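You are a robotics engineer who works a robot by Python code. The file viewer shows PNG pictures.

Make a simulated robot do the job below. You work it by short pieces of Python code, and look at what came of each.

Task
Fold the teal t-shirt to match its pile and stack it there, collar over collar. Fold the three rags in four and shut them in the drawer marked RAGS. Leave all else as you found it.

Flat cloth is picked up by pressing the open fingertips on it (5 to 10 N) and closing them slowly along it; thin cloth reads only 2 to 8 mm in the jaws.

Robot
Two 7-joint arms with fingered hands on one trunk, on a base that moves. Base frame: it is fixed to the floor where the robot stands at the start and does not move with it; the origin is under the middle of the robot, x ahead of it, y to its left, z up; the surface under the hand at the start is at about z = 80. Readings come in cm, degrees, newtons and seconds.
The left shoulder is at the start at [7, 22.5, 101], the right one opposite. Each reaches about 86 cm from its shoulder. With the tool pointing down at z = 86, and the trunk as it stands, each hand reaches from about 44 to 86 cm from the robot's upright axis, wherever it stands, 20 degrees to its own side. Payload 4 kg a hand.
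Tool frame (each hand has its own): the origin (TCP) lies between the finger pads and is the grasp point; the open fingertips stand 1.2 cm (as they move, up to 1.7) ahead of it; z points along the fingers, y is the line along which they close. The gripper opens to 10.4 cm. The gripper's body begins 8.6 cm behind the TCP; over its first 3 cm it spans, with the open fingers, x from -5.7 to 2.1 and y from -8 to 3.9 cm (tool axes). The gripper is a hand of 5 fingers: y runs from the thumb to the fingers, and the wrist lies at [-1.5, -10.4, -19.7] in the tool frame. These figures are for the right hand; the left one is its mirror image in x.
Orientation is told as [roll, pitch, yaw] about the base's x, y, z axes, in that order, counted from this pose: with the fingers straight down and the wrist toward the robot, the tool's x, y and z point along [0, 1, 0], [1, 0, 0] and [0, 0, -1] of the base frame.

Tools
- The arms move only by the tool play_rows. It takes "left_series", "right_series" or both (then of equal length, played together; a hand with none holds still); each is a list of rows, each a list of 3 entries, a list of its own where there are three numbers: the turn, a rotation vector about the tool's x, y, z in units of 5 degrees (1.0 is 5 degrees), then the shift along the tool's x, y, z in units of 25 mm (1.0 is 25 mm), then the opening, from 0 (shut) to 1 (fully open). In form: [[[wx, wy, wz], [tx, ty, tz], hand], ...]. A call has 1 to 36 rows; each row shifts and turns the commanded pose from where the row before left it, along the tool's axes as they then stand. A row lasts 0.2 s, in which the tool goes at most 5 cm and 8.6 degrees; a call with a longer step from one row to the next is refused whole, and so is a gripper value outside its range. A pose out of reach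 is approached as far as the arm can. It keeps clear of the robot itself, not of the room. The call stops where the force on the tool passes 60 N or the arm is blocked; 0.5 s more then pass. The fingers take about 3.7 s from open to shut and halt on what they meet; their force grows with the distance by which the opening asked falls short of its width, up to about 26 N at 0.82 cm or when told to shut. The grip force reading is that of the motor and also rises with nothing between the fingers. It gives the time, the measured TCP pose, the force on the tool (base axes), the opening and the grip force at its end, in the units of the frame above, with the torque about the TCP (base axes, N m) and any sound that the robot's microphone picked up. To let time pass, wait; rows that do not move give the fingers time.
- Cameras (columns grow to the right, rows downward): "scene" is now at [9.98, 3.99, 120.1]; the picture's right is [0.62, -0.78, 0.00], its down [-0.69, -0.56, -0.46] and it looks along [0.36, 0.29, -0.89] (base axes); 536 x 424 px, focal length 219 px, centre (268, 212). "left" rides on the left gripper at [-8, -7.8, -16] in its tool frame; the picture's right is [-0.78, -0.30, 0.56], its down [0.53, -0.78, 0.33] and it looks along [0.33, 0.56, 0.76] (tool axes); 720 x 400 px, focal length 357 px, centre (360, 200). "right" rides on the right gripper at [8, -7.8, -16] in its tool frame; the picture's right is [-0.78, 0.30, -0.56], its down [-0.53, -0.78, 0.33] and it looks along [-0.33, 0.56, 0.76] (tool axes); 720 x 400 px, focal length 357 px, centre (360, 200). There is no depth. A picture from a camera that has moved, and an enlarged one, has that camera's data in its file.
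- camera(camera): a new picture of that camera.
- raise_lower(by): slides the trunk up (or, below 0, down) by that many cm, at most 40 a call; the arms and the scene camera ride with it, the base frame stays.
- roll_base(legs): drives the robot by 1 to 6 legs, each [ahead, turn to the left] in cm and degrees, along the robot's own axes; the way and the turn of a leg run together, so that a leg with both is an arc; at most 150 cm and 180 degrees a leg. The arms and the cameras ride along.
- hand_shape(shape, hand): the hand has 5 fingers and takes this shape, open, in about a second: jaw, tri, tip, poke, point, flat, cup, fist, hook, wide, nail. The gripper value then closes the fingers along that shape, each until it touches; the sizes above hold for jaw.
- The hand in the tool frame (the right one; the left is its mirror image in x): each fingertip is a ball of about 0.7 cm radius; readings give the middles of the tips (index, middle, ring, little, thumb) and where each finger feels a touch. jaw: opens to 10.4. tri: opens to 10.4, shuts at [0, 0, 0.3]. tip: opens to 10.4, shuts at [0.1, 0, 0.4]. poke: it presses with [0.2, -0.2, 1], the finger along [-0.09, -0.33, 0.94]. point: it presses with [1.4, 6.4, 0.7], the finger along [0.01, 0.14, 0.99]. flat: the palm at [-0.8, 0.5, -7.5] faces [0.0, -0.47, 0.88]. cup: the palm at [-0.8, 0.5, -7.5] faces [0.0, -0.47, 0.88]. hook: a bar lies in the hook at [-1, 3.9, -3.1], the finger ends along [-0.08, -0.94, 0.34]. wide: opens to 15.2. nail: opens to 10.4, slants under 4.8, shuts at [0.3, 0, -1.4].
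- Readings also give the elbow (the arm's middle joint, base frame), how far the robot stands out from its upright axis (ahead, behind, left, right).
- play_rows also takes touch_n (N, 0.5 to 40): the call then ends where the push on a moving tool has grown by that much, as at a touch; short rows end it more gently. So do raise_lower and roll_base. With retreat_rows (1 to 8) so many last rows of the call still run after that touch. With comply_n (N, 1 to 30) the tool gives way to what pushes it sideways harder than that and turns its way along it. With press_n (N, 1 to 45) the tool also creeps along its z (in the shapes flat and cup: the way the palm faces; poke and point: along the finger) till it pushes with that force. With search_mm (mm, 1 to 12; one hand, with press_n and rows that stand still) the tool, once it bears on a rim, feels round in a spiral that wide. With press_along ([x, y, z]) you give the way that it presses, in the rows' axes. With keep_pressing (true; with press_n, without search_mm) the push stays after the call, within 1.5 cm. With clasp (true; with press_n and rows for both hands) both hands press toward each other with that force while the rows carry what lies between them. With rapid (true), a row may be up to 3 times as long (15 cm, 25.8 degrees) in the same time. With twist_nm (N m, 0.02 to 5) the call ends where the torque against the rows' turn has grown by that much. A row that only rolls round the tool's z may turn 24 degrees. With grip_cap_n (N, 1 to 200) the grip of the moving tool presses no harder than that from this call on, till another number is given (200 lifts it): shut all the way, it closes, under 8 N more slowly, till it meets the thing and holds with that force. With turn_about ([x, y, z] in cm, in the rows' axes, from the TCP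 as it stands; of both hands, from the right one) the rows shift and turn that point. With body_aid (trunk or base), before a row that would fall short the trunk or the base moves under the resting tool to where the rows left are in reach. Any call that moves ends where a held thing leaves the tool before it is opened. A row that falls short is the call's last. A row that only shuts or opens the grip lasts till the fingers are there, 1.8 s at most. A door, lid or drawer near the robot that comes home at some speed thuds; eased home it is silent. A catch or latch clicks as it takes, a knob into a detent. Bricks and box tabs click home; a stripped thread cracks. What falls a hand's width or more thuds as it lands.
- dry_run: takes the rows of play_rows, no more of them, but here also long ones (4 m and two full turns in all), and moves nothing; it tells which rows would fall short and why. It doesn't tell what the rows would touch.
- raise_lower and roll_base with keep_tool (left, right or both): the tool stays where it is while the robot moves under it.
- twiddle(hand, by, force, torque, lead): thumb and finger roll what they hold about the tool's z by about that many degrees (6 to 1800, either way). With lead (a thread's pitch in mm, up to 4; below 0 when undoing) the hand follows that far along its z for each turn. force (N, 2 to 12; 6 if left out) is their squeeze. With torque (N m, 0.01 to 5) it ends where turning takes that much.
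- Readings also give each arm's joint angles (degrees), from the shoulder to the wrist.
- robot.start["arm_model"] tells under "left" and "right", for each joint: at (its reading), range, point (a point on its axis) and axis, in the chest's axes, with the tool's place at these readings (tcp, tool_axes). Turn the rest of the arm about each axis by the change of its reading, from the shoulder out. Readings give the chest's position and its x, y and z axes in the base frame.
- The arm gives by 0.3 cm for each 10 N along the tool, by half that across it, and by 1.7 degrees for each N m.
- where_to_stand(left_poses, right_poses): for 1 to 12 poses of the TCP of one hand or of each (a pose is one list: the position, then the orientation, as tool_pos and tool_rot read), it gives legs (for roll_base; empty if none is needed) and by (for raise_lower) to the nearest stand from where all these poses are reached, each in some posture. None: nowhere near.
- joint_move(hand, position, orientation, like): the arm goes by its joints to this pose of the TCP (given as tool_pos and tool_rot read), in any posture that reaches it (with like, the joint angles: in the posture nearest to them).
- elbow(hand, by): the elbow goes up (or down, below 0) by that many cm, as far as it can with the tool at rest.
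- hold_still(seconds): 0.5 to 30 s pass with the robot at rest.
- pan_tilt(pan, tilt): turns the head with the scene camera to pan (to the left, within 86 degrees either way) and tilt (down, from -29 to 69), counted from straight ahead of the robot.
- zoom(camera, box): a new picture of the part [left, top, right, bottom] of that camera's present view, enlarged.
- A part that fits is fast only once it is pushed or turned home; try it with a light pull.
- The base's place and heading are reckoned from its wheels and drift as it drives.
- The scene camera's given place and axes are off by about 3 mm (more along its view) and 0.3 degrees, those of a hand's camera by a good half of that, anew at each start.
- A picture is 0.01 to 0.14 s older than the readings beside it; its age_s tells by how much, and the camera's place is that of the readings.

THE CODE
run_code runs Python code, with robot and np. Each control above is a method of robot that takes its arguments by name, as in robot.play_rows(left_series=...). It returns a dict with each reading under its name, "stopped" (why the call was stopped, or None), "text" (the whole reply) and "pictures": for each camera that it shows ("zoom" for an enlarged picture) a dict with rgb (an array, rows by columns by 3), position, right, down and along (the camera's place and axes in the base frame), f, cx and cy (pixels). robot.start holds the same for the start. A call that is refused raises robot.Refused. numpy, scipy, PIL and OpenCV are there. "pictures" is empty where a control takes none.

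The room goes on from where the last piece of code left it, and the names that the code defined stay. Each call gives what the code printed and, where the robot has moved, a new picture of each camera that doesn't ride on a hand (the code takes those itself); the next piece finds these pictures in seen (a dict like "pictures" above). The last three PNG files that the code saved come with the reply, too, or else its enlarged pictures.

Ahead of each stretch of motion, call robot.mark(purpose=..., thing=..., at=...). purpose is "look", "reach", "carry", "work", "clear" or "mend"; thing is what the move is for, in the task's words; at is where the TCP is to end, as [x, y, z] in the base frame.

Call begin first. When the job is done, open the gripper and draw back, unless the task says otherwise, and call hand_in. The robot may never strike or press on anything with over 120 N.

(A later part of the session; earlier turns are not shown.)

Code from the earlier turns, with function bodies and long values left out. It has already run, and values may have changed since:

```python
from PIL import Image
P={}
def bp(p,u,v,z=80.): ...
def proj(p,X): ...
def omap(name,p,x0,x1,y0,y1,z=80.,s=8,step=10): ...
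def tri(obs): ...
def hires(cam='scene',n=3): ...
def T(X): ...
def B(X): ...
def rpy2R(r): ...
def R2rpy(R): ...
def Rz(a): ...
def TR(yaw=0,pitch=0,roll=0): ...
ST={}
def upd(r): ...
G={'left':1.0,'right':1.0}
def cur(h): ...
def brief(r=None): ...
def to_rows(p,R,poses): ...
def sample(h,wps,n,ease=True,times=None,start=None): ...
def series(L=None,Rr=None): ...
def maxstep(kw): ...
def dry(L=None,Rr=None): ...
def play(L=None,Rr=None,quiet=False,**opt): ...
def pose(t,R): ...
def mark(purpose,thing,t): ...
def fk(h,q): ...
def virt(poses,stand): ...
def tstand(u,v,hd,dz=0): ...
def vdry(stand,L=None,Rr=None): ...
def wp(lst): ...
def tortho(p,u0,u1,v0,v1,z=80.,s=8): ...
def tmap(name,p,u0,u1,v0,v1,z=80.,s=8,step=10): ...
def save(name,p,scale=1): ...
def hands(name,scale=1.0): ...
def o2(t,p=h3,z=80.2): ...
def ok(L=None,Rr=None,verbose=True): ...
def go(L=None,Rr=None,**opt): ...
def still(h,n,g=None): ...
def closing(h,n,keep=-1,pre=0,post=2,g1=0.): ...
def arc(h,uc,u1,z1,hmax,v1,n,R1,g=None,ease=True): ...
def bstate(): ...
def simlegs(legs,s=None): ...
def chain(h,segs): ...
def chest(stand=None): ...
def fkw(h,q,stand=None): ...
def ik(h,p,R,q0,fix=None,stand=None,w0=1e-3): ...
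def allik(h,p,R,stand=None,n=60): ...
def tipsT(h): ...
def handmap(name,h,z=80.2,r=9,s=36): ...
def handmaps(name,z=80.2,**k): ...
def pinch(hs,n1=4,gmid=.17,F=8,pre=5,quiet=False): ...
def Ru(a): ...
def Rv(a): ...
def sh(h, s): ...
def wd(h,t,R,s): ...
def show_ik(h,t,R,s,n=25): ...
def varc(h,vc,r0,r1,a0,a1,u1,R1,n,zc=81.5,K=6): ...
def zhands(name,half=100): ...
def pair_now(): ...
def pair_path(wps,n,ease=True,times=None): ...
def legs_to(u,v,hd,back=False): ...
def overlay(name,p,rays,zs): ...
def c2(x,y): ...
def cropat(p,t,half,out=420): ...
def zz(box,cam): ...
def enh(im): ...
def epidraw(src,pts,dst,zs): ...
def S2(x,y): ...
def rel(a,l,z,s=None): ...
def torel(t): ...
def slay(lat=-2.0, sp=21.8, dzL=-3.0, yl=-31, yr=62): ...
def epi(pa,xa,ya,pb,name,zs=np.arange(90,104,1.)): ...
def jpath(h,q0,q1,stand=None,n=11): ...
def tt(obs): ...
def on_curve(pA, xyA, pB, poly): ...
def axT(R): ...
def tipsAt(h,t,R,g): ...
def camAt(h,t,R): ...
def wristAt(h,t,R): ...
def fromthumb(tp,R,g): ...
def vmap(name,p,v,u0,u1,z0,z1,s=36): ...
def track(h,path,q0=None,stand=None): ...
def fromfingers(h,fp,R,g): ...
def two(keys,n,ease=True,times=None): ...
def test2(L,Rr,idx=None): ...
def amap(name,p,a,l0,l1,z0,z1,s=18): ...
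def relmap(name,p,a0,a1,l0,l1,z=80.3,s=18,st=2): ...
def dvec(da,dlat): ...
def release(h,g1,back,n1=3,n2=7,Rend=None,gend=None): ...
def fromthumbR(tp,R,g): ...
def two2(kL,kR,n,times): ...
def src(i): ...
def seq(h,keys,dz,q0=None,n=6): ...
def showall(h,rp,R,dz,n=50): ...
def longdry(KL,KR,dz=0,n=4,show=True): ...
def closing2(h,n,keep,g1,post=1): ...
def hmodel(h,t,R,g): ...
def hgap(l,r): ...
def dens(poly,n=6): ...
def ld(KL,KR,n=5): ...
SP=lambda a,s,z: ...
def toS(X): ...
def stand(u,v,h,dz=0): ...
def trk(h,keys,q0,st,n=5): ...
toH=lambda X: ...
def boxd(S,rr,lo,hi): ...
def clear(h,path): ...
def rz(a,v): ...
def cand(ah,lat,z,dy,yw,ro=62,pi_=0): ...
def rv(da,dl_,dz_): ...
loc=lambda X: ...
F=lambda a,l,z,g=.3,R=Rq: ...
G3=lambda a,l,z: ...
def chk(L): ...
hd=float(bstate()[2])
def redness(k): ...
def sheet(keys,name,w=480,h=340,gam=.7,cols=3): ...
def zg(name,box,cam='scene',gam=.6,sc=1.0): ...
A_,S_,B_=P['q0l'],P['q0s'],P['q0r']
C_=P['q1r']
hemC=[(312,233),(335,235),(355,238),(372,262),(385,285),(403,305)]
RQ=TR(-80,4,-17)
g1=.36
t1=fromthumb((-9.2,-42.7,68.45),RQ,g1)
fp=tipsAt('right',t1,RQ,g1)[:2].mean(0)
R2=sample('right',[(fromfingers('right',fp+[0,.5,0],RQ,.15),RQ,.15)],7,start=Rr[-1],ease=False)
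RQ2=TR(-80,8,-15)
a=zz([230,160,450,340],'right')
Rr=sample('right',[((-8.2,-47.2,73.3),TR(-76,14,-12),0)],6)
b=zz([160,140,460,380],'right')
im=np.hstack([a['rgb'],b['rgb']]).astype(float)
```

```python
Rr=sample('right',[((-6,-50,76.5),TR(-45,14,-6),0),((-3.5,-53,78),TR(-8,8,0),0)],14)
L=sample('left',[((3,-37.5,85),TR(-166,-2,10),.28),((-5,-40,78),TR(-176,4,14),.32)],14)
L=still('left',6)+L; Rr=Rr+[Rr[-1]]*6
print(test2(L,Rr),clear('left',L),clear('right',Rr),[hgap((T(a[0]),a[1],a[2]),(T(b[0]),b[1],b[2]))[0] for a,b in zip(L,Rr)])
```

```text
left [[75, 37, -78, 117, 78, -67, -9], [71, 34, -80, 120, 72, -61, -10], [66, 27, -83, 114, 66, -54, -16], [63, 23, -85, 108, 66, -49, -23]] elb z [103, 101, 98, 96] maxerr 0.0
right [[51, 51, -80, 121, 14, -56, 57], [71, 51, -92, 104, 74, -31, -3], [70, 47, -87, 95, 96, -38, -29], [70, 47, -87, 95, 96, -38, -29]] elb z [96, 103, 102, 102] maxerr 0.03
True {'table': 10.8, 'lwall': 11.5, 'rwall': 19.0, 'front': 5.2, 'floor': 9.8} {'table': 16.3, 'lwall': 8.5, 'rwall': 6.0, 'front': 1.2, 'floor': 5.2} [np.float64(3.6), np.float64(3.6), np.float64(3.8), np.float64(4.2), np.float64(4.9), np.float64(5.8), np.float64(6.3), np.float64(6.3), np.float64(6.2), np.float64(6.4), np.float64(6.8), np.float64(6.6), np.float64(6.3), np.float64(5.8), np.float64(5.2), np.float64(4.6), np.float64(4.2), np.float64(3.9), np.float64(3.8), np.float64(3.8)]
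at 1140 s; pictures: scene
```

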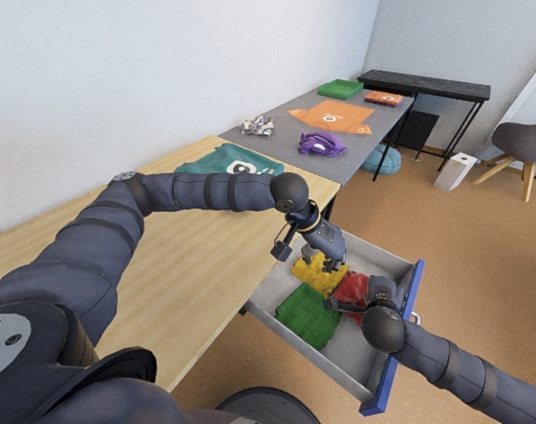

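```python
mark('mend','red rag',(-8.6,-42,68.5))
r=go(L,Rr)
hands('q4')
zg('q4l',[300,130,520,330],'left'); zg('q4s',[335,270,405,345])
```

```text
t 1144.8 stopped None base [-7.38, 0.11, -54.0] chest z 110.34
  left T [ -5.04 -40.08  78.07] rot [  13.8   -4.  -175.8] F [1.3, 2.1, -0.7] w 3.28 ff 0.1 elb [ 34. -23.  96.] q [63, 23, -84, 108, 66, -49, -23]
  right T [ -3.5  -53.01  77.95] rot [-0.  -7.9 -8.3] F [1.5, -1.2, -0.7] w 0.52 ff 17.0 elb [-43. -38. 105.] q [77, 47, -97, 96, 101, -33, -30]
  > left joints allow a turn about the tool's z of: [180.0, -120.0]
  > right joints allow a turn about the tool's z of: [0.0, -150.0]
at 1145 s; pictures: scene, q4.png, q4l.png, q4s.png
```

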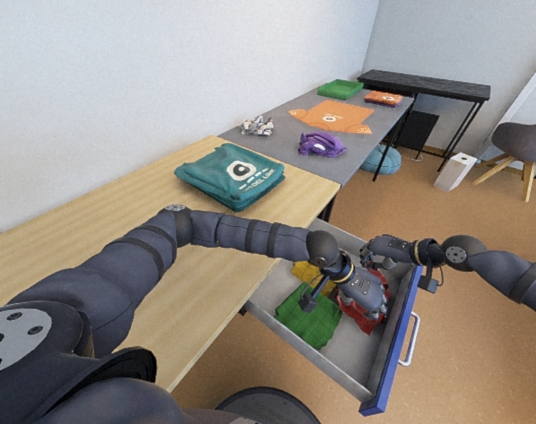

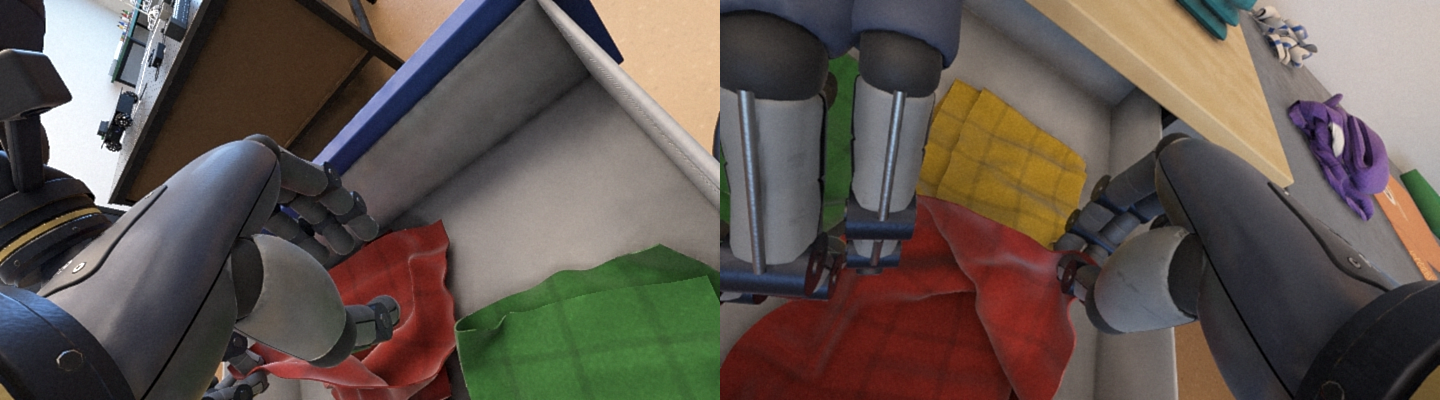

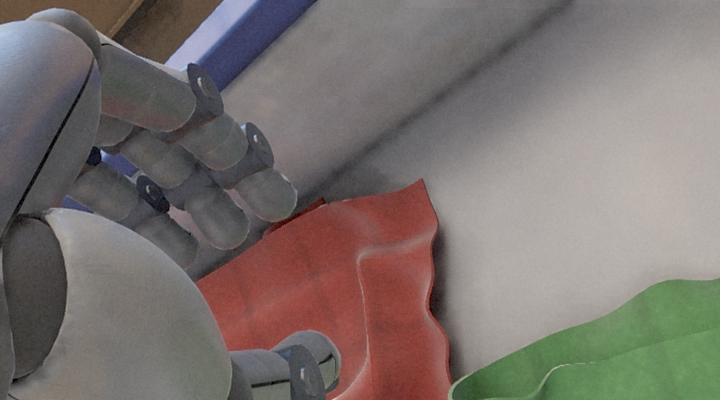

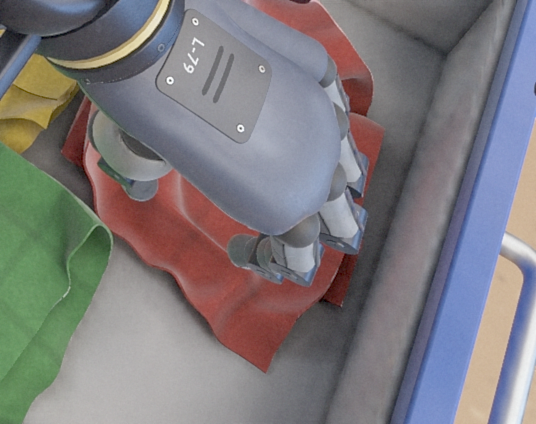

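```python
A_,S_=P['q4l'],P['q4s']
for nm,obs in [('low corner',[(A_,421,179),(S_,268,373)]),('tab',[(A_,323,197),(S_,342,307)]),('wave hem',[(A_,438,225),(S_,218,338)]),('dip',[(A_,430,308),(S_,170,275)])]:
    X=tt(obs); print(nm,X[0].round(1),np.round(X[1],0).tolist())
RN=TR(-178,5,14); gN=.28; tN=np.array([-8.2,-42.0,69.6]); rs=(T(cur('right')[0]),cur('right')[1],0)
L=sample('left',[((-7.4,-41.6,73.5),RN,gN),(tN,RN,gN)],10)
print(test2(L,None),clear('left',L+[(B(tN-[0,0,1.4]),RN,gN)]),min(hgap((T(a[0]),a[1],a[2]),rs)[0] for a in L))
print(tipsAt('left',tN-[0,0,1.4],RN,gN).round(1).tolist())
```

```text
low corner [-10.8 -40.3  68.1] [[0.0, -0.0], [0.0, -0.0]]
tab [-12.7 -45.1  68.5] [[-0.0, 0.0], [-0.0, 1.0]]
wave hem [ -8.3 -40.   68.9] [[-0.0, 0.0], [-0.0, 0.0]]
dip [ -5.4 -41.   69.7] [[0.0, -0.0], [0.0, -0.0]]
left [[62, 21, -85, 103, 67, -47, -26], [59, 18, -87, 97, 67, -44, -31], [57, 16, -88, 94, 67, -42, -33], [56, 16, -88, 92, 67, -41, -34]] elb z [95, 94, 93, 92] maxerr 0.0
True {'table': 12.0, 'lwall': 3.0, 'rwall': 16.6, 'front': 0.6, 'floor': -0.0} 3.7
[[-10.4, -41.6, 67.9], [-10.3, -43.2, 68.3], [-10.3, -44.7, 69.1], [-10.0, -45.8, 70.9], [-6.0, -42.0, 67.8]]
at 1145 s; pictures: scene
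```

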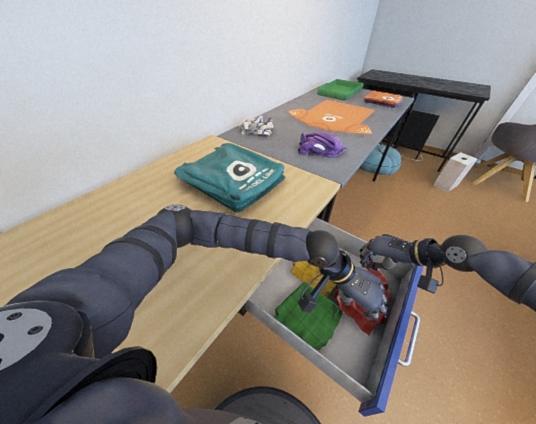

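```python
tN=np.array([-8.2,-42.5,69.2])
L=sample('left',[((-7.4,-42,73.5),RN,gN),(tN,RN,gN)],10)
r=go(L,None,quiet=True)
r=play(still('left',6),None,press_n=7,keep_pressing=True,quiet=True)
print(ST['left_force'],tipsT('left').round(1).tolist())
a=zz([290,170,490,340],'left')
r=play(closing2('left',7,-0.4,0,post=2),None,press_n=6,grip_cap_n=17)
print(tipsT('left').round(1).tolist())
b=zz([290,170,490,340],'left')
im=np.hstack([a['rgb'],b['rgb']]).astype(float); Image.fromarray((255*(im/255)**.6).astype(np.uint8)).save('q5l.png')
```

```text
[1.6, 2.9, 6.3] [[-10.5, -42.4, 68.1], [-10.6, -44.1, 68.6], [-10.3, -45.6, 69.4], [-10.4, -46.8, 71.0], [-6.2, -43.0, 68.1]]
t 1151.3 stopped None base [-7.38, 0.11, -54.0] chest z 110.44
  left T [ -8.02 -42.81  68.26] rot [  14.4   -5.6 -178.2] F [-3.4, 0.1, 6.8] w 0.8 ff 17.1 elb [ 30. -23.  92.] q [56, 15, -89, 89, 69, -38, -38]
  right T [ -3.5  -52.96  77.98] rot [-0.  -7.9 -8.3] F [1.0, -0.2, -0.9] w 0.52 ff 17.0 elb [-43. -38. 105.] q [77, 47, -97, 96, 101, -33, -30]
  > left_mean force: [-3.5, 0.24, 6.99]
  > left_touch: [[-0.93, 1.21, 1.19], -, -, -, -]
  > right_mean force: [1.03, -0.13, -0.96]
  > left joints allow a turn about the tool's z of: [60.0, -100.0]
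[[-9.1, -42.5, 68.0], [-9.0, -44.0, 68.3], [-8.6, -45.5, 69.0], [-8.6, -46.6, 70.6], [-7.8, -42.6, 68.2]]
at 1151 s; pictures: scene, q5l.png
```

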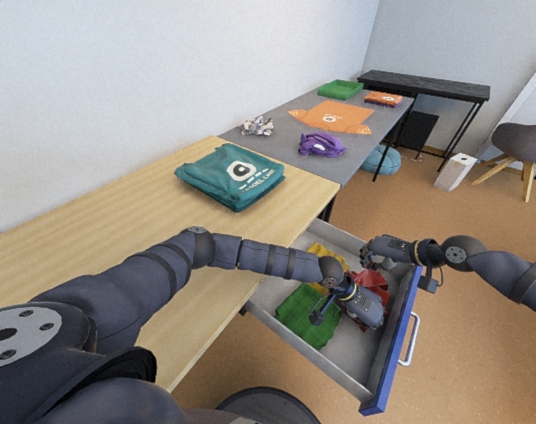

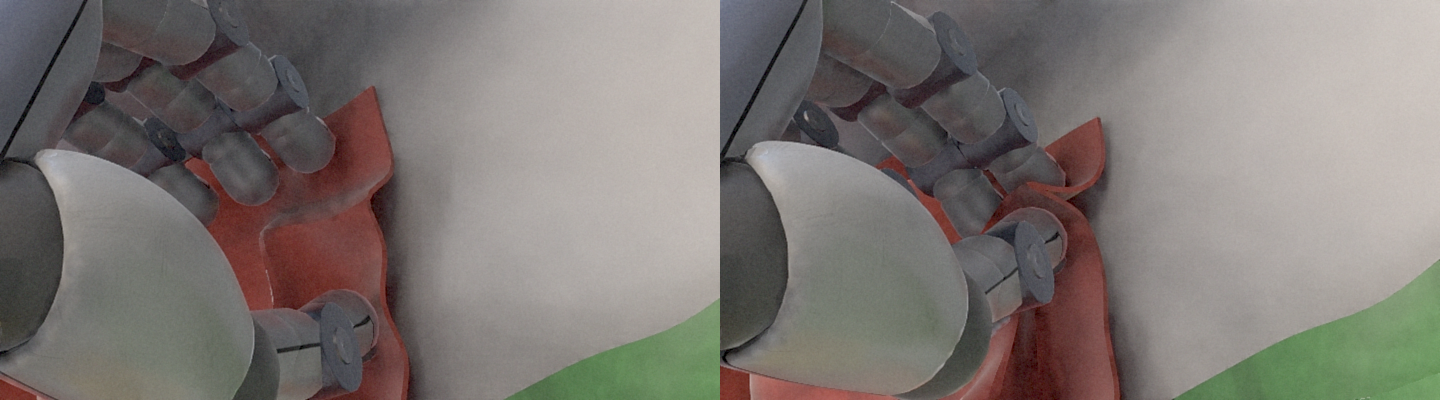

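```python
pl=T(cur('left')[0])
mark('mend','red rag',(-5,-58,92))
L=sample('left',[(pl+[.5,.5,4],TR(-176,4,12),0),((-6,-39,80),TR(-165,4,0),0),((-5,-37.5,90),TR(-150,4,-15),0)],18)
Rr=sample('right',[((-4,-54,79.5),TR(-14,8,0),0),((-5,-56.5,83),TR(-22,8,2),0),((-5,-57.5,90),TR(-28,8,4),0)],18)
print(test2(L,Rr),clear('left',L),clear('right',Rr),min(hgap((T(a[0]),a[1],a[2]),(T(b[0]),b[1],b[2]))[0] for a,b in zip(L,Rr)))
print([hgap((T(a[0]),a[1],a[2]),(T(b[0]),b[1],b[2]))[0] for a,b in zip(L,Rr)][::2])
```

```text
left [[60, 17, -86, 96, 69, -46, -27], [65, 21, -81, 106, 74, -55, -8], [68, 23, -75, 110, 80, -60, 4], [70, 24, -73, 111, 84, -62, 11]] elb z [94, 97, 99, 100] maxerr 0.0
right [[80, 48, -99, 97, 95, -31, -19], [84, 50, -98, 97, 94, -34, -9], [89, 50, -97, 98, 94, -37, -4], [91, 50, -96, 98, 94, -40, 0]] elb z [105, 107, 109, 110] maxerr 0.0
True {'table': 11.8, 'lwall': 3.6, 'rwall': 15.9, 'front': 1.7, 'floor': 0.3} {'table': 18.0, 'lwall': 20.8, 'rwall': 6.0, 'front': 6.6, 'floor': 9.9} 4.9
[np.float64(5.2), np.float64(5.0), np.float64(5.0), np.float64(5.6), np.float64(5.9), np.float64(6.0), np.float64(6.3), np.float64(6.7), np.float64(6.7)]
at 1151 s; pictures: scene
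```

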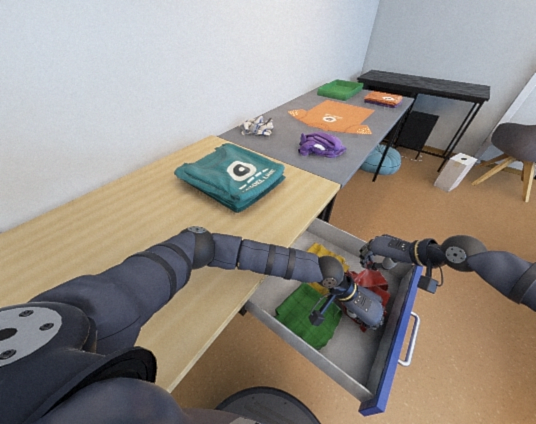

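```python
r=go(L,Rr)
hands('q6')
zg('q6s',[310,215,440,345],gam=.8,sc=1.5)
```

```text
t 1155.2 stopped None base [-7.38, 0.11, -54.0] chest z 110.39
  left T [ -4.93 -37.67  89.61] rot [ -14.9   -3.3 -150. ] F [-0.9, -0.4, -1.7] w 0.57 ff 7.4 elb [ 35. -24. 100.] q [70, 24, -72, 110, 84, -63, 11]
  right T [ -5.03 -57.5   89.98] rot [  3.7  -8.1 -27.6] F [1.0, -2.0, 1.0] w 0.51 ff 17.2 elb [-44. -38. 110.] q [91, 51, -95, 99, 94, -40, 0]
  > left joints allow a turn about the tool's z of: [170.0, -180.0]
  > right joints allow a turn about the tool's z of: [170.0, -160.0]
at 1155 s; pictures: scene, q6.png, q6s.png
```

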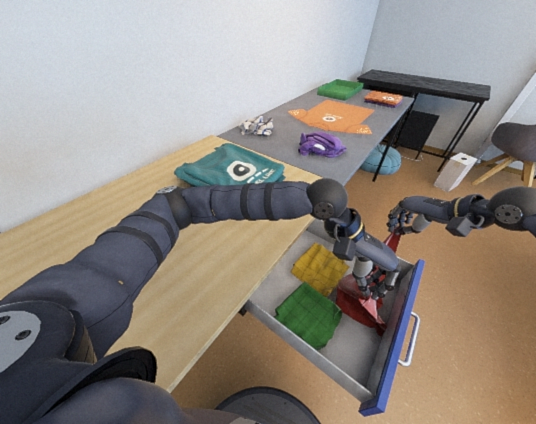

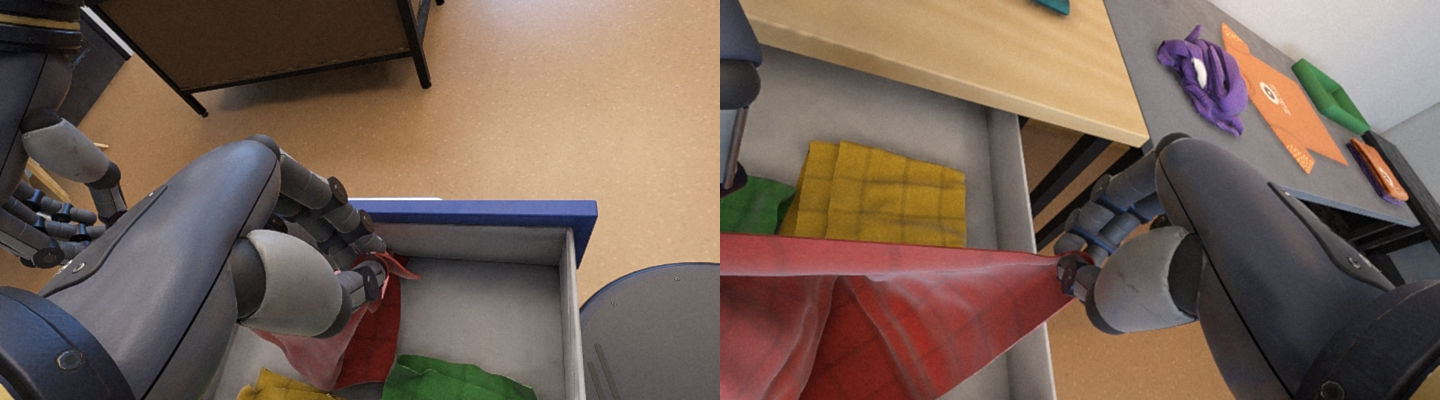

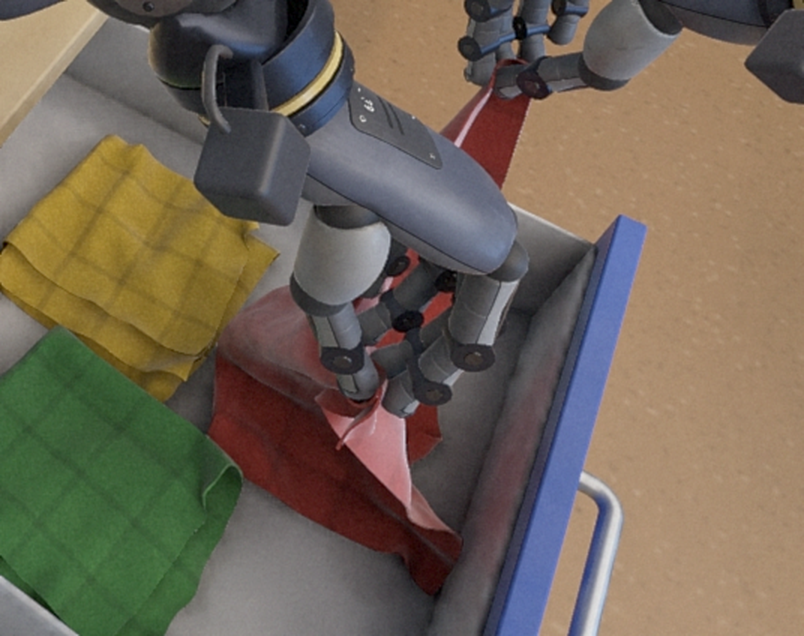

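```python
print(np.round(ST['left_fingertips'],2).tolist(),ST.get('left_touch'),ST['left_finger_force'],G)
zg('q7l',[320,220,440,330],'left'); zg('q7r',[290,220,400,320],'right'); zg('q7s',[352,278,392,318])
```

```text
[[-0.61, 0.96, 0.4], [1.09, 1.02, 0.33], [2.76, 0.58, 0.03], [4.14, 0.7, -1.22], [0.02, -0.36, 0.11]] [[-0.93, 1.21, 1.19], None, None, None, None] 7.4 {'left': np.float64(0.0), 'right': np.float64(0.0)}
at 1155 s; pictures: q7l.png, q7r.png, q7s.png
```

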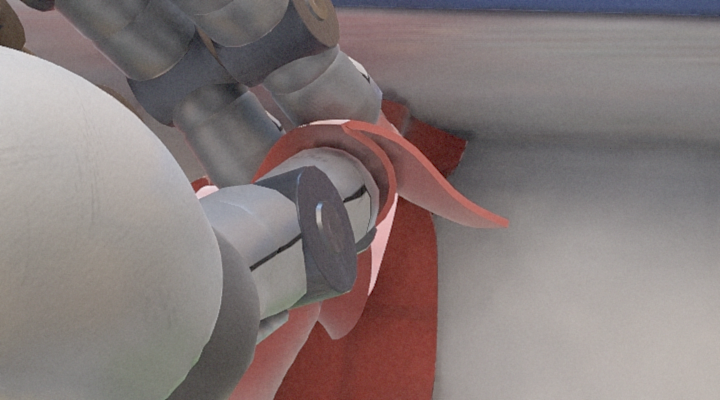

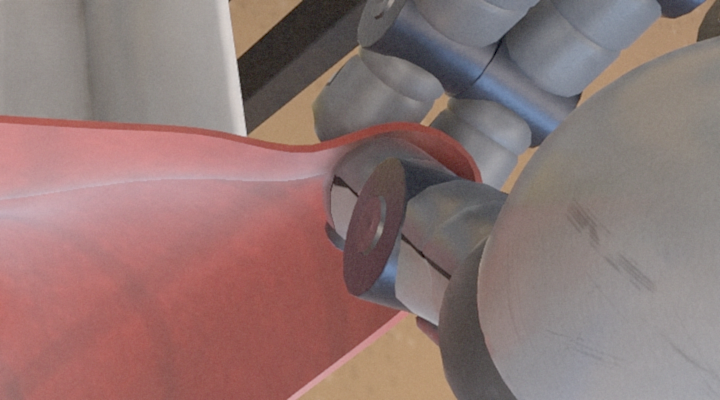

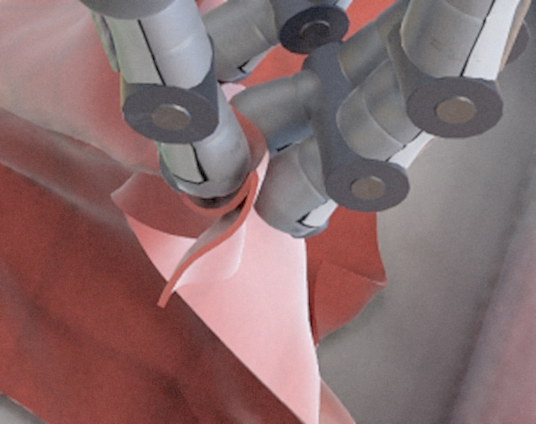

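```python
print(bstate(),hd,torel(T(cur('left')[0])),torel(T(cur('right')[0])))
keys=[(rel(51,-10,100),rv(-.93,.36,0),20.3,TR(hd-78,10,-12),TR(hd+40,12,6)),
      (rel(50,-6,107),rv(-.6,.8,0),20.8,TR(hd-84,20,-6),TR(hd+22,18,9)),
      (rel(48,-4,109.5),rv(0,1,0),21.0,TR(hd-88,28,0),TR(hd+8,24,11))]
L,Rr=two(keys,24,times=[2,3.8,5.6])
print(test2(L,Rr),min(hgap((T(a[0]),a[1],a[2]),(T(b[0]),b[1],b[2]))[0] for a,b in zip(L,Rr)))
ql=track('left',L)[-1][0]; qr=track('right',Rr)[-1][0]
legs=[[-12.,0.],[0.,45.],[10.,32.]]; print(simlegs(legs))
for legs in ([[-14.,20.],[0.,25.],[10.,32.]],[[-12,38],[12,39]]): print(legs,simlegs(legs))
st=stand(0.5,11,1.6,0)
trk('left',[((48.5,18,109.5),TR(-86,28,0)),((46,18,106),TR(-86,28,0)),((58,18,96),TR(-80,30,0)),((70.5,18,84),TR(-70,30,0)),((71.5,19,81.5),TR(-25,0,0)),((60,19,92),TR(-19,34,-7)),((47,19,82.5),TR(-20,45,-5))],ql,st)
trk('right',[((48.5,-3,109.5),TR(9,24,11)),((46,-3,106),TR(9,24,11)),((58,-3,96),TR(8,24,10)),((70.5,-3,84),TR(8,15,10)),((60,-3,92),TR(8,34,7)),((47,-3,82.5),TR(8,45,5))],qr,st)
```

```text
[ -6.84   2.77 -75.2 ] -75.2 [39.59 -8.48 89.61] [ 58.74 -13.64  89.98]
left [[75, 25, -66, 110, 91, -65, 7], [76, 35, -54, 111, 104, -68, -6], [72, 42, -44, 106, 114, -71, -23], [71, 42, -41, 102, 116, -71, -30]] elb z [103, 104, 104, 103] maxerr 0.0
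right [[97, 51, -93, 98, 96, -44, 5], [106, 55, -91, 107, 84, -47, 31], [112, 62, -89, 127, 66, -59, 64], [114, 63, -87, 137, 61, -67, 77]] elb z [112, 115, 116, 117] maxerr 0.01
True 6.7
[-0.34 11.95  1.8 ]
[[-14.0, 20.0], [0.0, 25.0], [10.0, 32.0]] [-3.11 12.99  1.8 ]
[[-12, 38], [12, 39]] [-2.18  8.98  1.8 ]
  left [ 48.5  18.  109.5] [72, 40, -42, 102, 115, -70, -29] err 0.0 elb [ 31.  55. 104.] wr [ 49.  37. 122.]
  left [ 46  18 106] [66, 44, -42, 109, 114, -66, -29] err 0.0 elb [ 29.  56. 102.] wr [ 46.  37. 119.]
  left [58 18 96] [59, 35, -46, 86, 109, -63, -48] err 0.0 elb [31. 52. 97.] wr [ 56.  37. 108.]
  left [70.5 18.  84. ] [61, 17, -46, 46, 108, -59, -72] err 0.01 elb [35. 43. 96.] wr [65. 36. 96.]
  left [71.5 19.  81.5] [69, 17, -67, 61, 56, -58, 15] err 0.02 elb [ 37.  42. 100.] wr [ 63.  25. 101.]
  left [60 19 92] [47, 39, -53, 116, 18, -51, 51] err 0.01 elb [27. 54. 93.] wr [ 43.  29. 102.]
  left [47.  19.  82.5] [7, 42, -47, 130, -30, -38, 66] err 0.01 elb [11. 55. 85.] wr [28. 29. 89.]
  right [ 48.5  -3.  109.5] [114, 65, -87, 137, 62, -67, 76] err 0.0 elb [ 23. -40. 117.] wr [ 32. -11. 123.]
  right [ 46  -3 106] [111, 68, -89, 144, 56, -67, 81] err 0.26 elb [ 22. -41. 116.] wr [ 30. -11. 119.]
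  right [58 -3 96] [95, 59, -98, 124, 32, -53, 83] err 0.0 elb [ 28. -38. 112.] wr [ 42. -10. 109.]
  right [70.5 -3.  84. ] [87, 41, -104, 87, 43, -34, 72] err 0.01 elb [ 35. -31. 109.] wr [ 56. -10. 100.]
  right [60 -3 92] [80, 57, -95, 123, 6, -54, 92] err 0.01 elb [ 28. -37. 107.] wr [ 41. -10. 102.]
  right [47.  -3.  82.5] [54, 59, -105, 135, -44, -73, 109] err 0.01 elb [ 23. -38.  99.] wr [26. -9. 89.]
at 1155 s; pictures: scene
```

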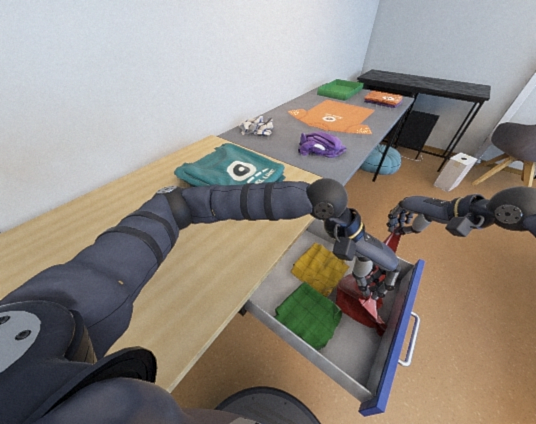

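```python
keys[-1]=(rel(50,-4,110.5),rv(0,1,0),21.0,TR(hd-88,28,0),TR(hd+8,24,11))
keys[1]=(rel(51,-6,108),rv(-.6,.8,0),20.8,TR(hd-84,20,-6),TR(hd+22,18,9))
L,Rr=two(keys,24,times=[2,3.8,5.6])
print(test2(L,Rr))
mark('mend','red rag',rel(50,-14.5,110.5))
r=go(L,Rr)
hands('q8')
zg('q8s',[270,90,500,300],gam=.9,sc=1.6)
```

```text
left [[75, 25, -66, 110, 91, -65, 7], [77, 34, -53, 110, 104, -69, -6], [74, 40, -44, 102, 114, -73, -24], [73, 39, -42, 97, 116, -73, -32]] elb z [103, 105, 104, 104] maxerr 0.0
right [[97, 51, -93, 98, 96, -44, 5], [106, 54, -91, 105, 85, -48, 30], [113, 60, -89, 123, 68, -58, 62], [115, 62, -88, 133, 62, -65, 75]] elb z [112, 116, 117, 117] maxerr 0.0
True
t 1160.6 stopped None base [-7.38, 0.11, -54.0] chest z 110.43
  left T [ 12.36 -43.8  110.45] rot [  -0.2  -28.4 -162.9] F [-2.9, -0.4, -0.7] w 0.57 ff 7.7 elb [ 42. -18. 104.] q [73, 39, -41, 97, 116, -73, -31]
  right T [ -8.07 -49.37 110.48] rot [ 10.9 -23.8 -67.4] F [1.1, -1.5, 0.0] w 0.5 ff 16.7 elb [-50. -32. 118.] q [116, 62, -90, 132, 62, -65, 75]
  > left joints allow a turn about the tool's z of: [130.0, -230.0]
  > right joints allow a turn about the tool's z of: [110.0, -230.0]
at 1161 s; pictures: scene, q8.png, q8s.png
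```

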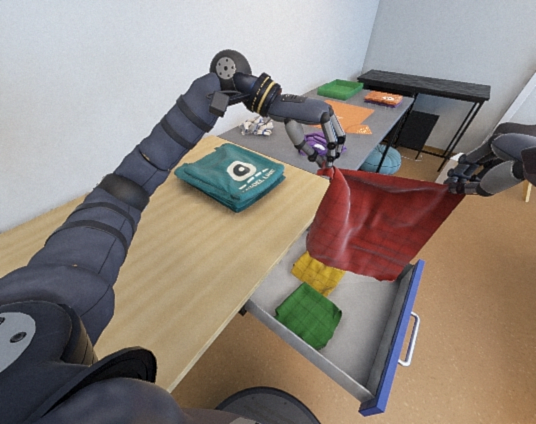

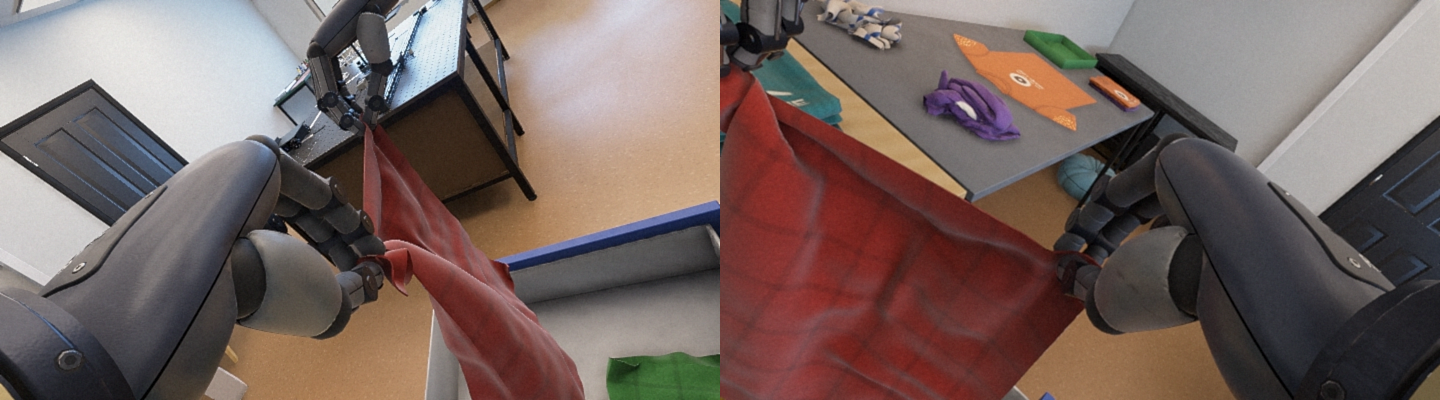

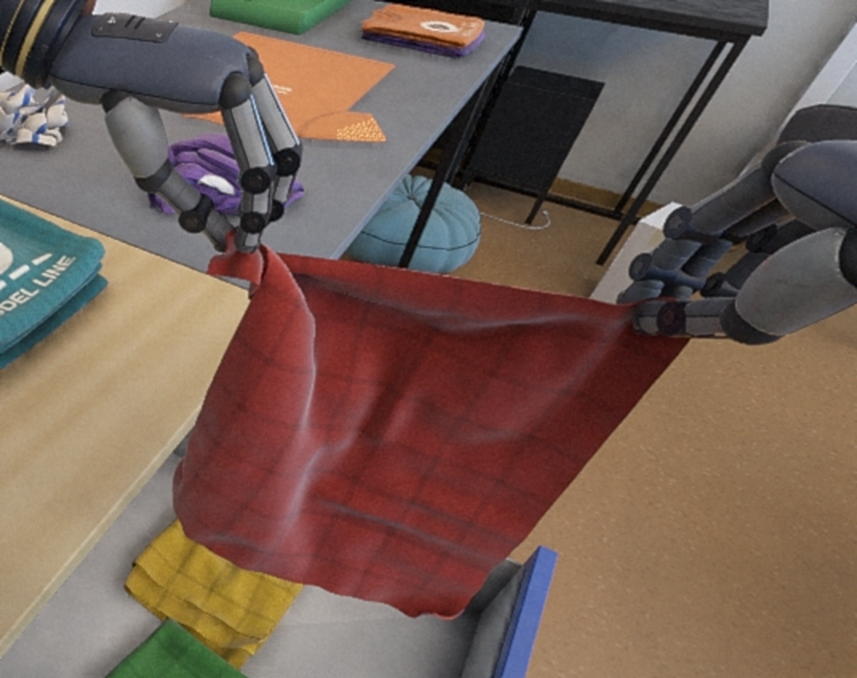

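```python
legs=[[-13.,38.],[14.,38.]]; print(simlegs(legs))
mark('mend','red rag',(73,-3,84))
r=robot.roll_base(legs=legs); brief(r); print(bstate()); hd=float(bstate()[2])
zg('q9s',[270,90,500,300],gam=.9,sc=1.4)
hands('q9')
```

```text
[-0.88  9.08  0.8 ]
t 1165.3 stopped None base [-4.3, 8.37, 23.9] chest z 110.45
  left T [ 48.45  18.22 110.4 ] rot [  0.2 -28.2 -85. ] F [-0.2, -1.3, 0.0] w 0.57 ff 7.2 elb [ 30.  53. 104.] q [73, 40, -42, 98, 116, -72, -32]
  right T [ 49.64  -2.88 110.5 ] rot [ 10.9 -23.7  10.7] F [0.5, 1.1, 0.3] w 0.37 ff 16.6 elb [ 24. -40. 118.] q [116, 62, -89, 132, 63, -65, 75]
[-0.98  9.36  2.7 ]
at 1166 s; pictures: scene, q9s.png, q9.png
```

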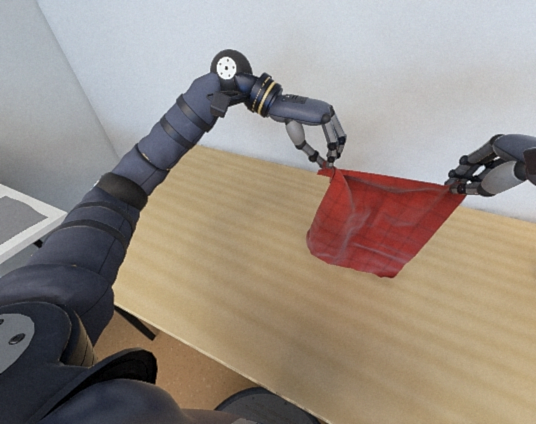

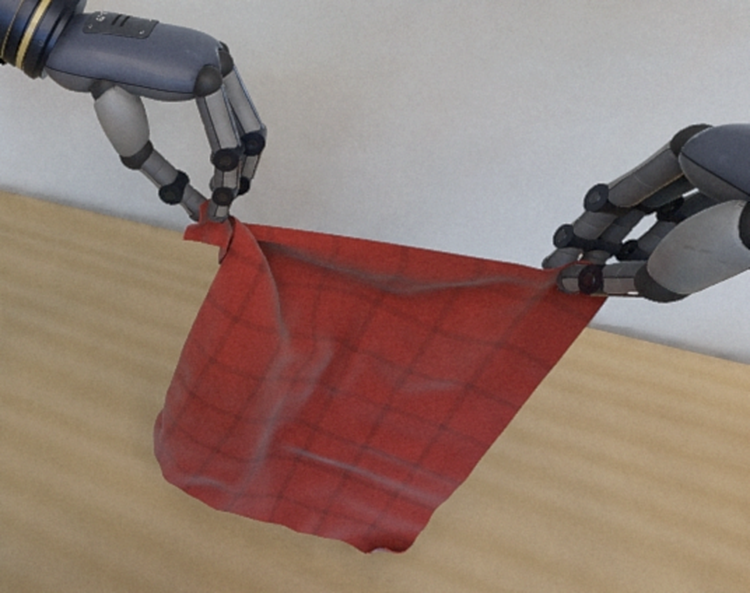

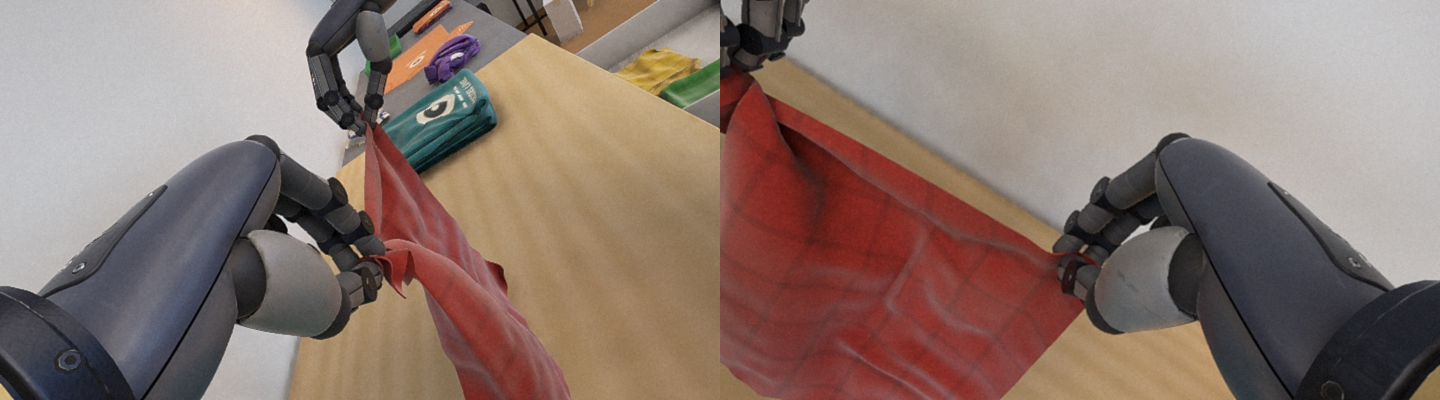

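```python
zg('qa',[295,210,355,275],gam=.7); zg('qb',[360,240,420,290],gam=.7)
p=seen['scene']; print([T(bp(p,x,y,80)).round(1) for x,y in [(197,145),(300,168),(480,207),(535,220)]])
X=tt([(P['q9s'],410,548),(P['q9L'],497,290)]); print(X)
X=tt([(P['q9s'],410,548),(P['q9L'],490,262)]); print(X)
```

```text
[array([89.5, 88.2, 80. ]), array([91.3, 34.5, 80. ]), array([ 94.2, -30.8,  80. ]), array([ 94.2, -45.9,  80. ])]
(array([ 65.62, -48.86,  25.12]), [array([ 5.3, -4.1]), array([4.2, 1.8])])
(array([ 56.8 , -37.49,  47.44]), [array([ 13.9, -15.4]), array([13.4,  3.8])])
at 1168 s; pictures: qa.png, qb.png
```

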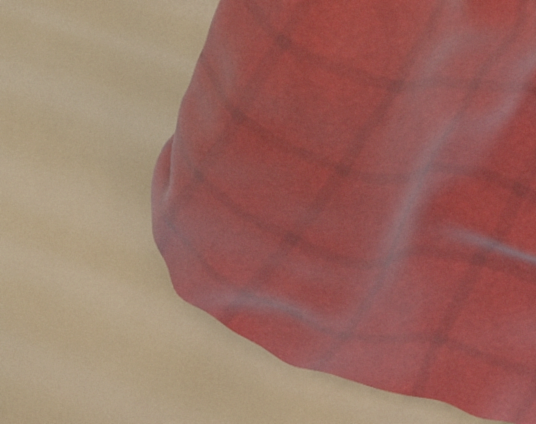

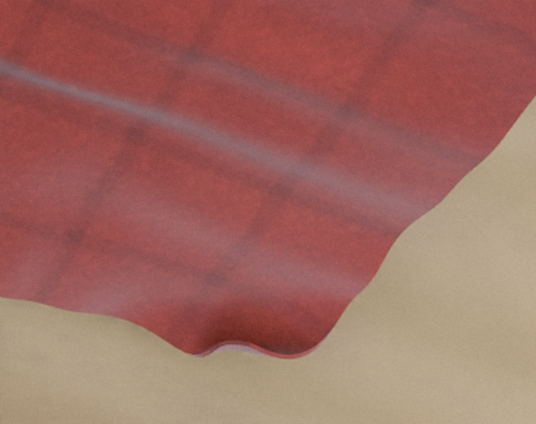

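```python
dl=dvec(0,1)
keys=[(rel(62,-4,110.2),dl,20.5,TR(hd-80,30,-4),TR(hd+8,26,11)),
      (rel(72.5,-4,108.3),dl,20.4,TR(hd-72,34,-8),TR(hd+8,30,11)),
      (rel(72,-4,105),dl,20.4,TR(hd-72,34,-8),TR(hd+8,30,11)),
      (rel(67,-4,100.5),dl,20.4,TR(hd-76,32,-6),TR(hd+8,30,10)),
      (rel(58,-4,92.5),dl,20.4,TR(hd-84,28,0),TR(hd+10,32,9)),
      (rel(50,-4,85.7),dl,20.4,TR(hd-92,24,4),TR(hd+12,34,8)),
      (rel(46.3,-4,83.2),dl,20.4,TR(hd-96,22,6),TR(hd+14,35,7))]
LA,RA=two(keys[:2],14,times=[1,2])
print(test2(LA,RA))
L,Rr=two(keys,36,times=[1.6,3.2,4,5.1,7,8.8,9.8])
print(test2(L,Rr))
```

```text
left [[76, 34, -44, 84, 115, -74, -37], [81, 25, -45, 60, 114, -77, -46], [86, 17, -45, 38, 114, -78, -56], [92, 8, -45, 14, 114, -82, -67]] elb z [105, 107, 109, 113] maxerr 0.03
right [[113, 57, -91, 122, 59, -59, 71], [109, 50, -93, 107, 57, -51, 66], [106, 45, -94, 95, 55, -44, 62], [104, 42, -94, 89, 54, -40, 61]] elb z [118, 117, 116, 116] maxerr 0.0
True
left [[84, 21, -45, 50, 114, -78, -50], [72, 24, -46, 57, 113, -72, -56], [50, 40, -48, 94, 108, -62, -57], [43, 44, -51, 104, 104, -59, -60]] elb z [108, 102, 94, 93] maxerr 0.04
right [[108, 47, -93, 101, 57, -48, 63], [94, 50, -93, 107, 33, -45, 77], [70, 62, -96, 132, -7, -54, 97], [59, 64, -100, 137, -26, -57, 102]] elb z [117, 111, 104, 101] maxerr 0.0
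True
at 1170 s; pictures: scene
```

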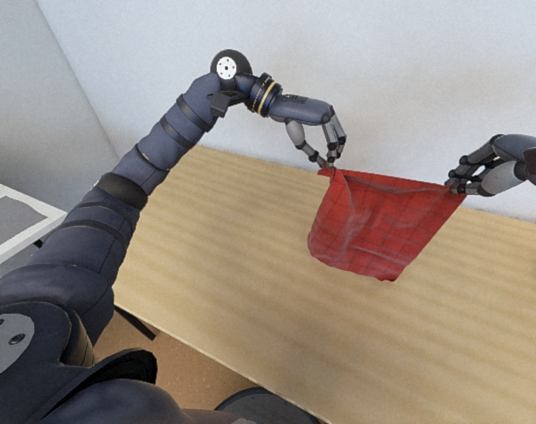

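```python
keys[1]=(rel(72,-4,108.3),dl,20.4,TR(hd-66,34,-8),TR(hd+8,30,11)); keys[2]=(rel(71.7,-4,105),dl,20.4,TR(hd-66,34,-8),TR(hd+8,30,11))
L,Rr=two(keys[:3],18,times=[1.6,3.2,4.2])
L2=L; R2=Rr
r=go(L,Rr,quiet=True)
L,Rr=two(keys[3:],24,times=[1.1,3,4.8,5.8])
r=go(L,Rr)
c=proj(seen['scene'],B(rel(58,-4,80))); pz=zg('qc',[int(c[0]-85),int(c[1]-65),int(c[0]+85),int(c[1]+70)],gam=.9,sc=1.5)
relmap('qcm',pz,38,78,-24,16,80.3,18)
hands('qc_h')
```

```text
t 1179.1 stopped None base [-4.3, 8.37, 23.9] chest z 110.45
  left T [44.95 17.63 83.19] rot [  5.8 -22.2 -93. ] F [-0.3, -1.5, -0.5] w 0.15 ff 7.9 elb [22. 54. 93.] q [43, 44, -50, 104, 104, -59, -60]
  right T [46.   -2.69 83.09] rot [  6.7 -35.   16.9] F [0.5, 1.1, 0.3] w 0.37 ff 16.8 elb [ 22. -41. 102.] q [59, 64, -99, 137, -26, -57, 101]
  > left joints allow a turn about the tool's z of: [150.0, -190.0]
  > right joints allow a turn about the tool's z of: [70.0, -310.0]
at 1179 s; pictures: scene, qc.png, qcm.png, qc_h.png
```

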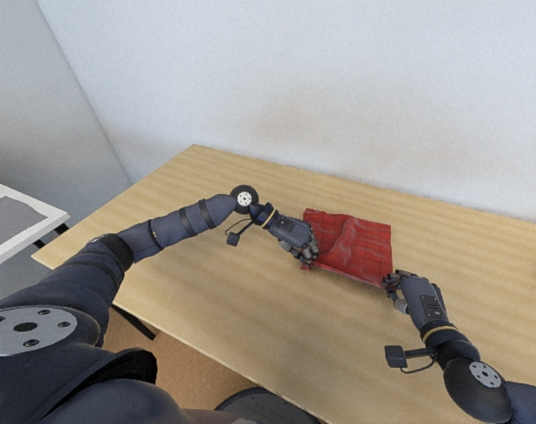

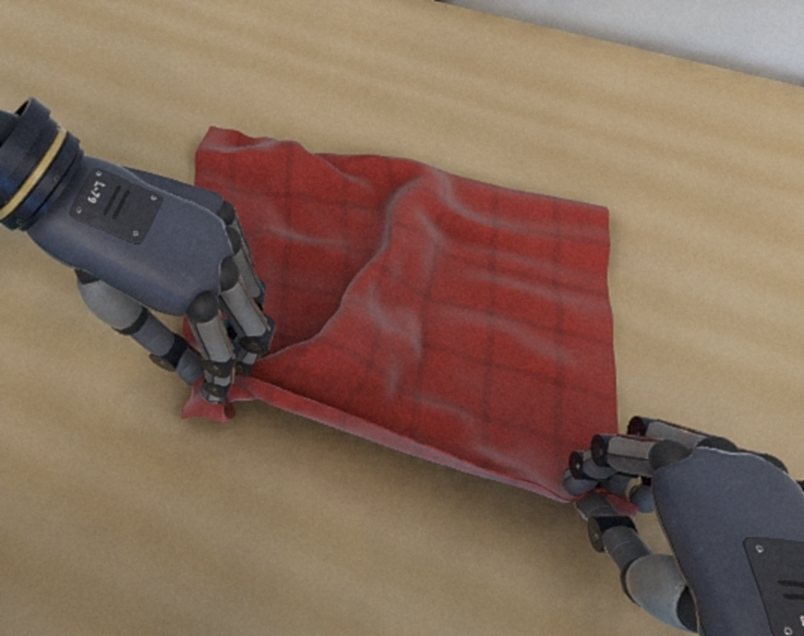

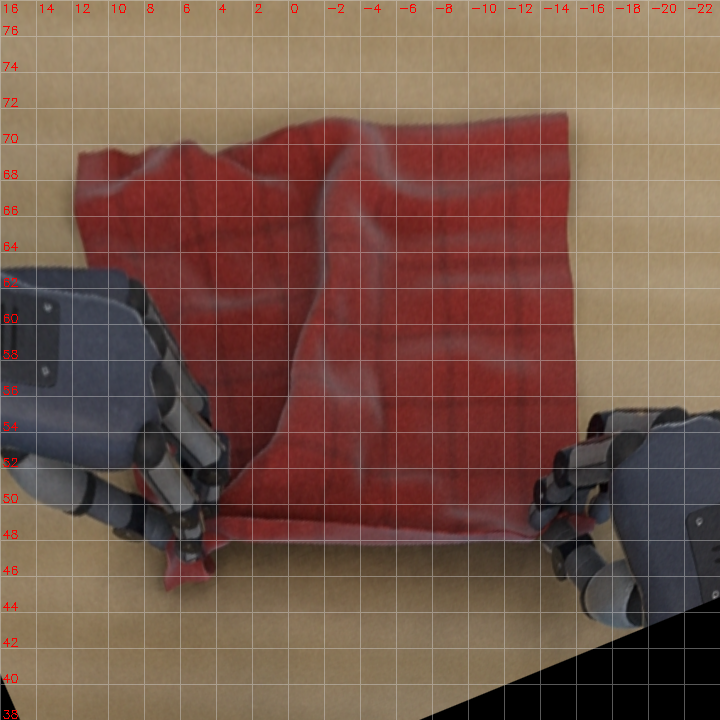

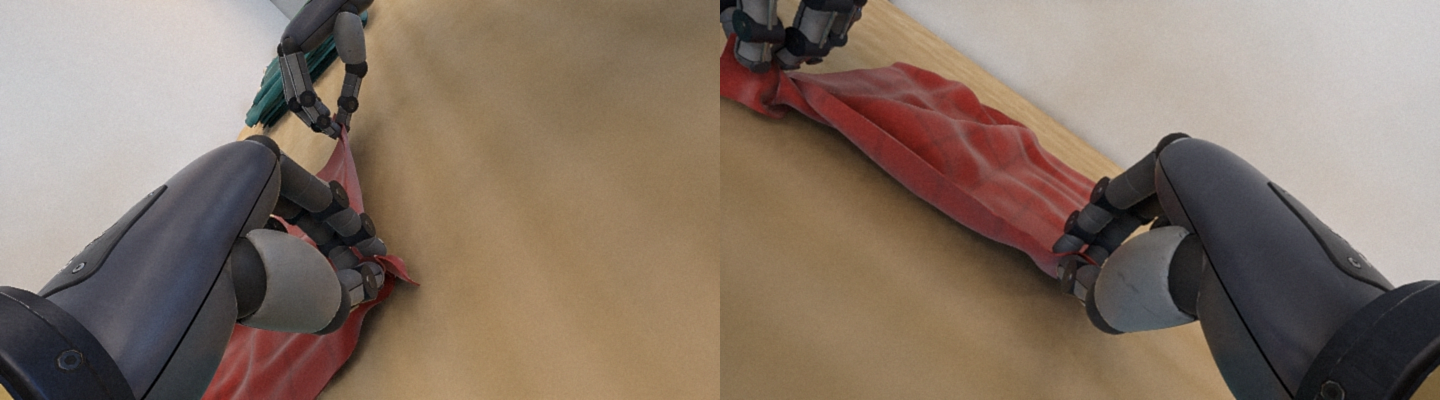

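```python
tp=T(cur('left')[0]); Rl=cur('left')[1]
L=chain('left',[([(tp+dvec(-.2,.3),Rl,.25)],6),([(tp+dvec(-.5,2.5)+[0,0,3.2],TR(hd-88,20,4),.3),(rel(42,12,89),TR(hd-50,14,-4),.36)],12)])
print(test2(L,None))
mark('mend','red rag',rel(45,9,82))
r=go(L,None)
c=proj(seen['scene'],B(rel(48,6,80))); pz=zg('qd',[int(c[0]-40),int(c[1]-36),int(c[0]+45),int(c[1]+30)],gam=.8)
zg('qdl',[330,100,700,400],'left',gam=.8); zg('qdr',[0,40,260,220],'right',gam=.8)
```

```text
left [[42, 44, -50, 105, 104, -59, -60], [44, 54, -48, 116, 97, -54, -38], [43, 60, -47, 126, 85, -49, -13], [40, 63, -45, 135, 67, -52, 14]] elb z [93, 96, 98, 99] maxerr 0.01
True
t 1184.2 stopped None base [-4.3, 8.37, 23.9] chest z 110.44
  left T [40.42 23.25 88.97] rot [ -3.9 -14.2 -47.4] F [0.4, -0.3, -1.2] w 3.72 ff 0.2 elb [ 15.  61. 100.] q [42, 64, -48, 135, 67, -51, 15]
  right T [45.98 -2.6  83.08] rot [  6.6 -35.   16.9] F [0.9, 0.7, -1.0] w 0.37 ff 17.0 elb [ 22. -41. 102.] q [59, 64, -99, 137, -25, -57, 101]
  > left joints allow a turn about the tool's z of: [210.0, -30.0]
at 1184 s; pictures: scene, qd.png, qdl.png, qdr.png
```

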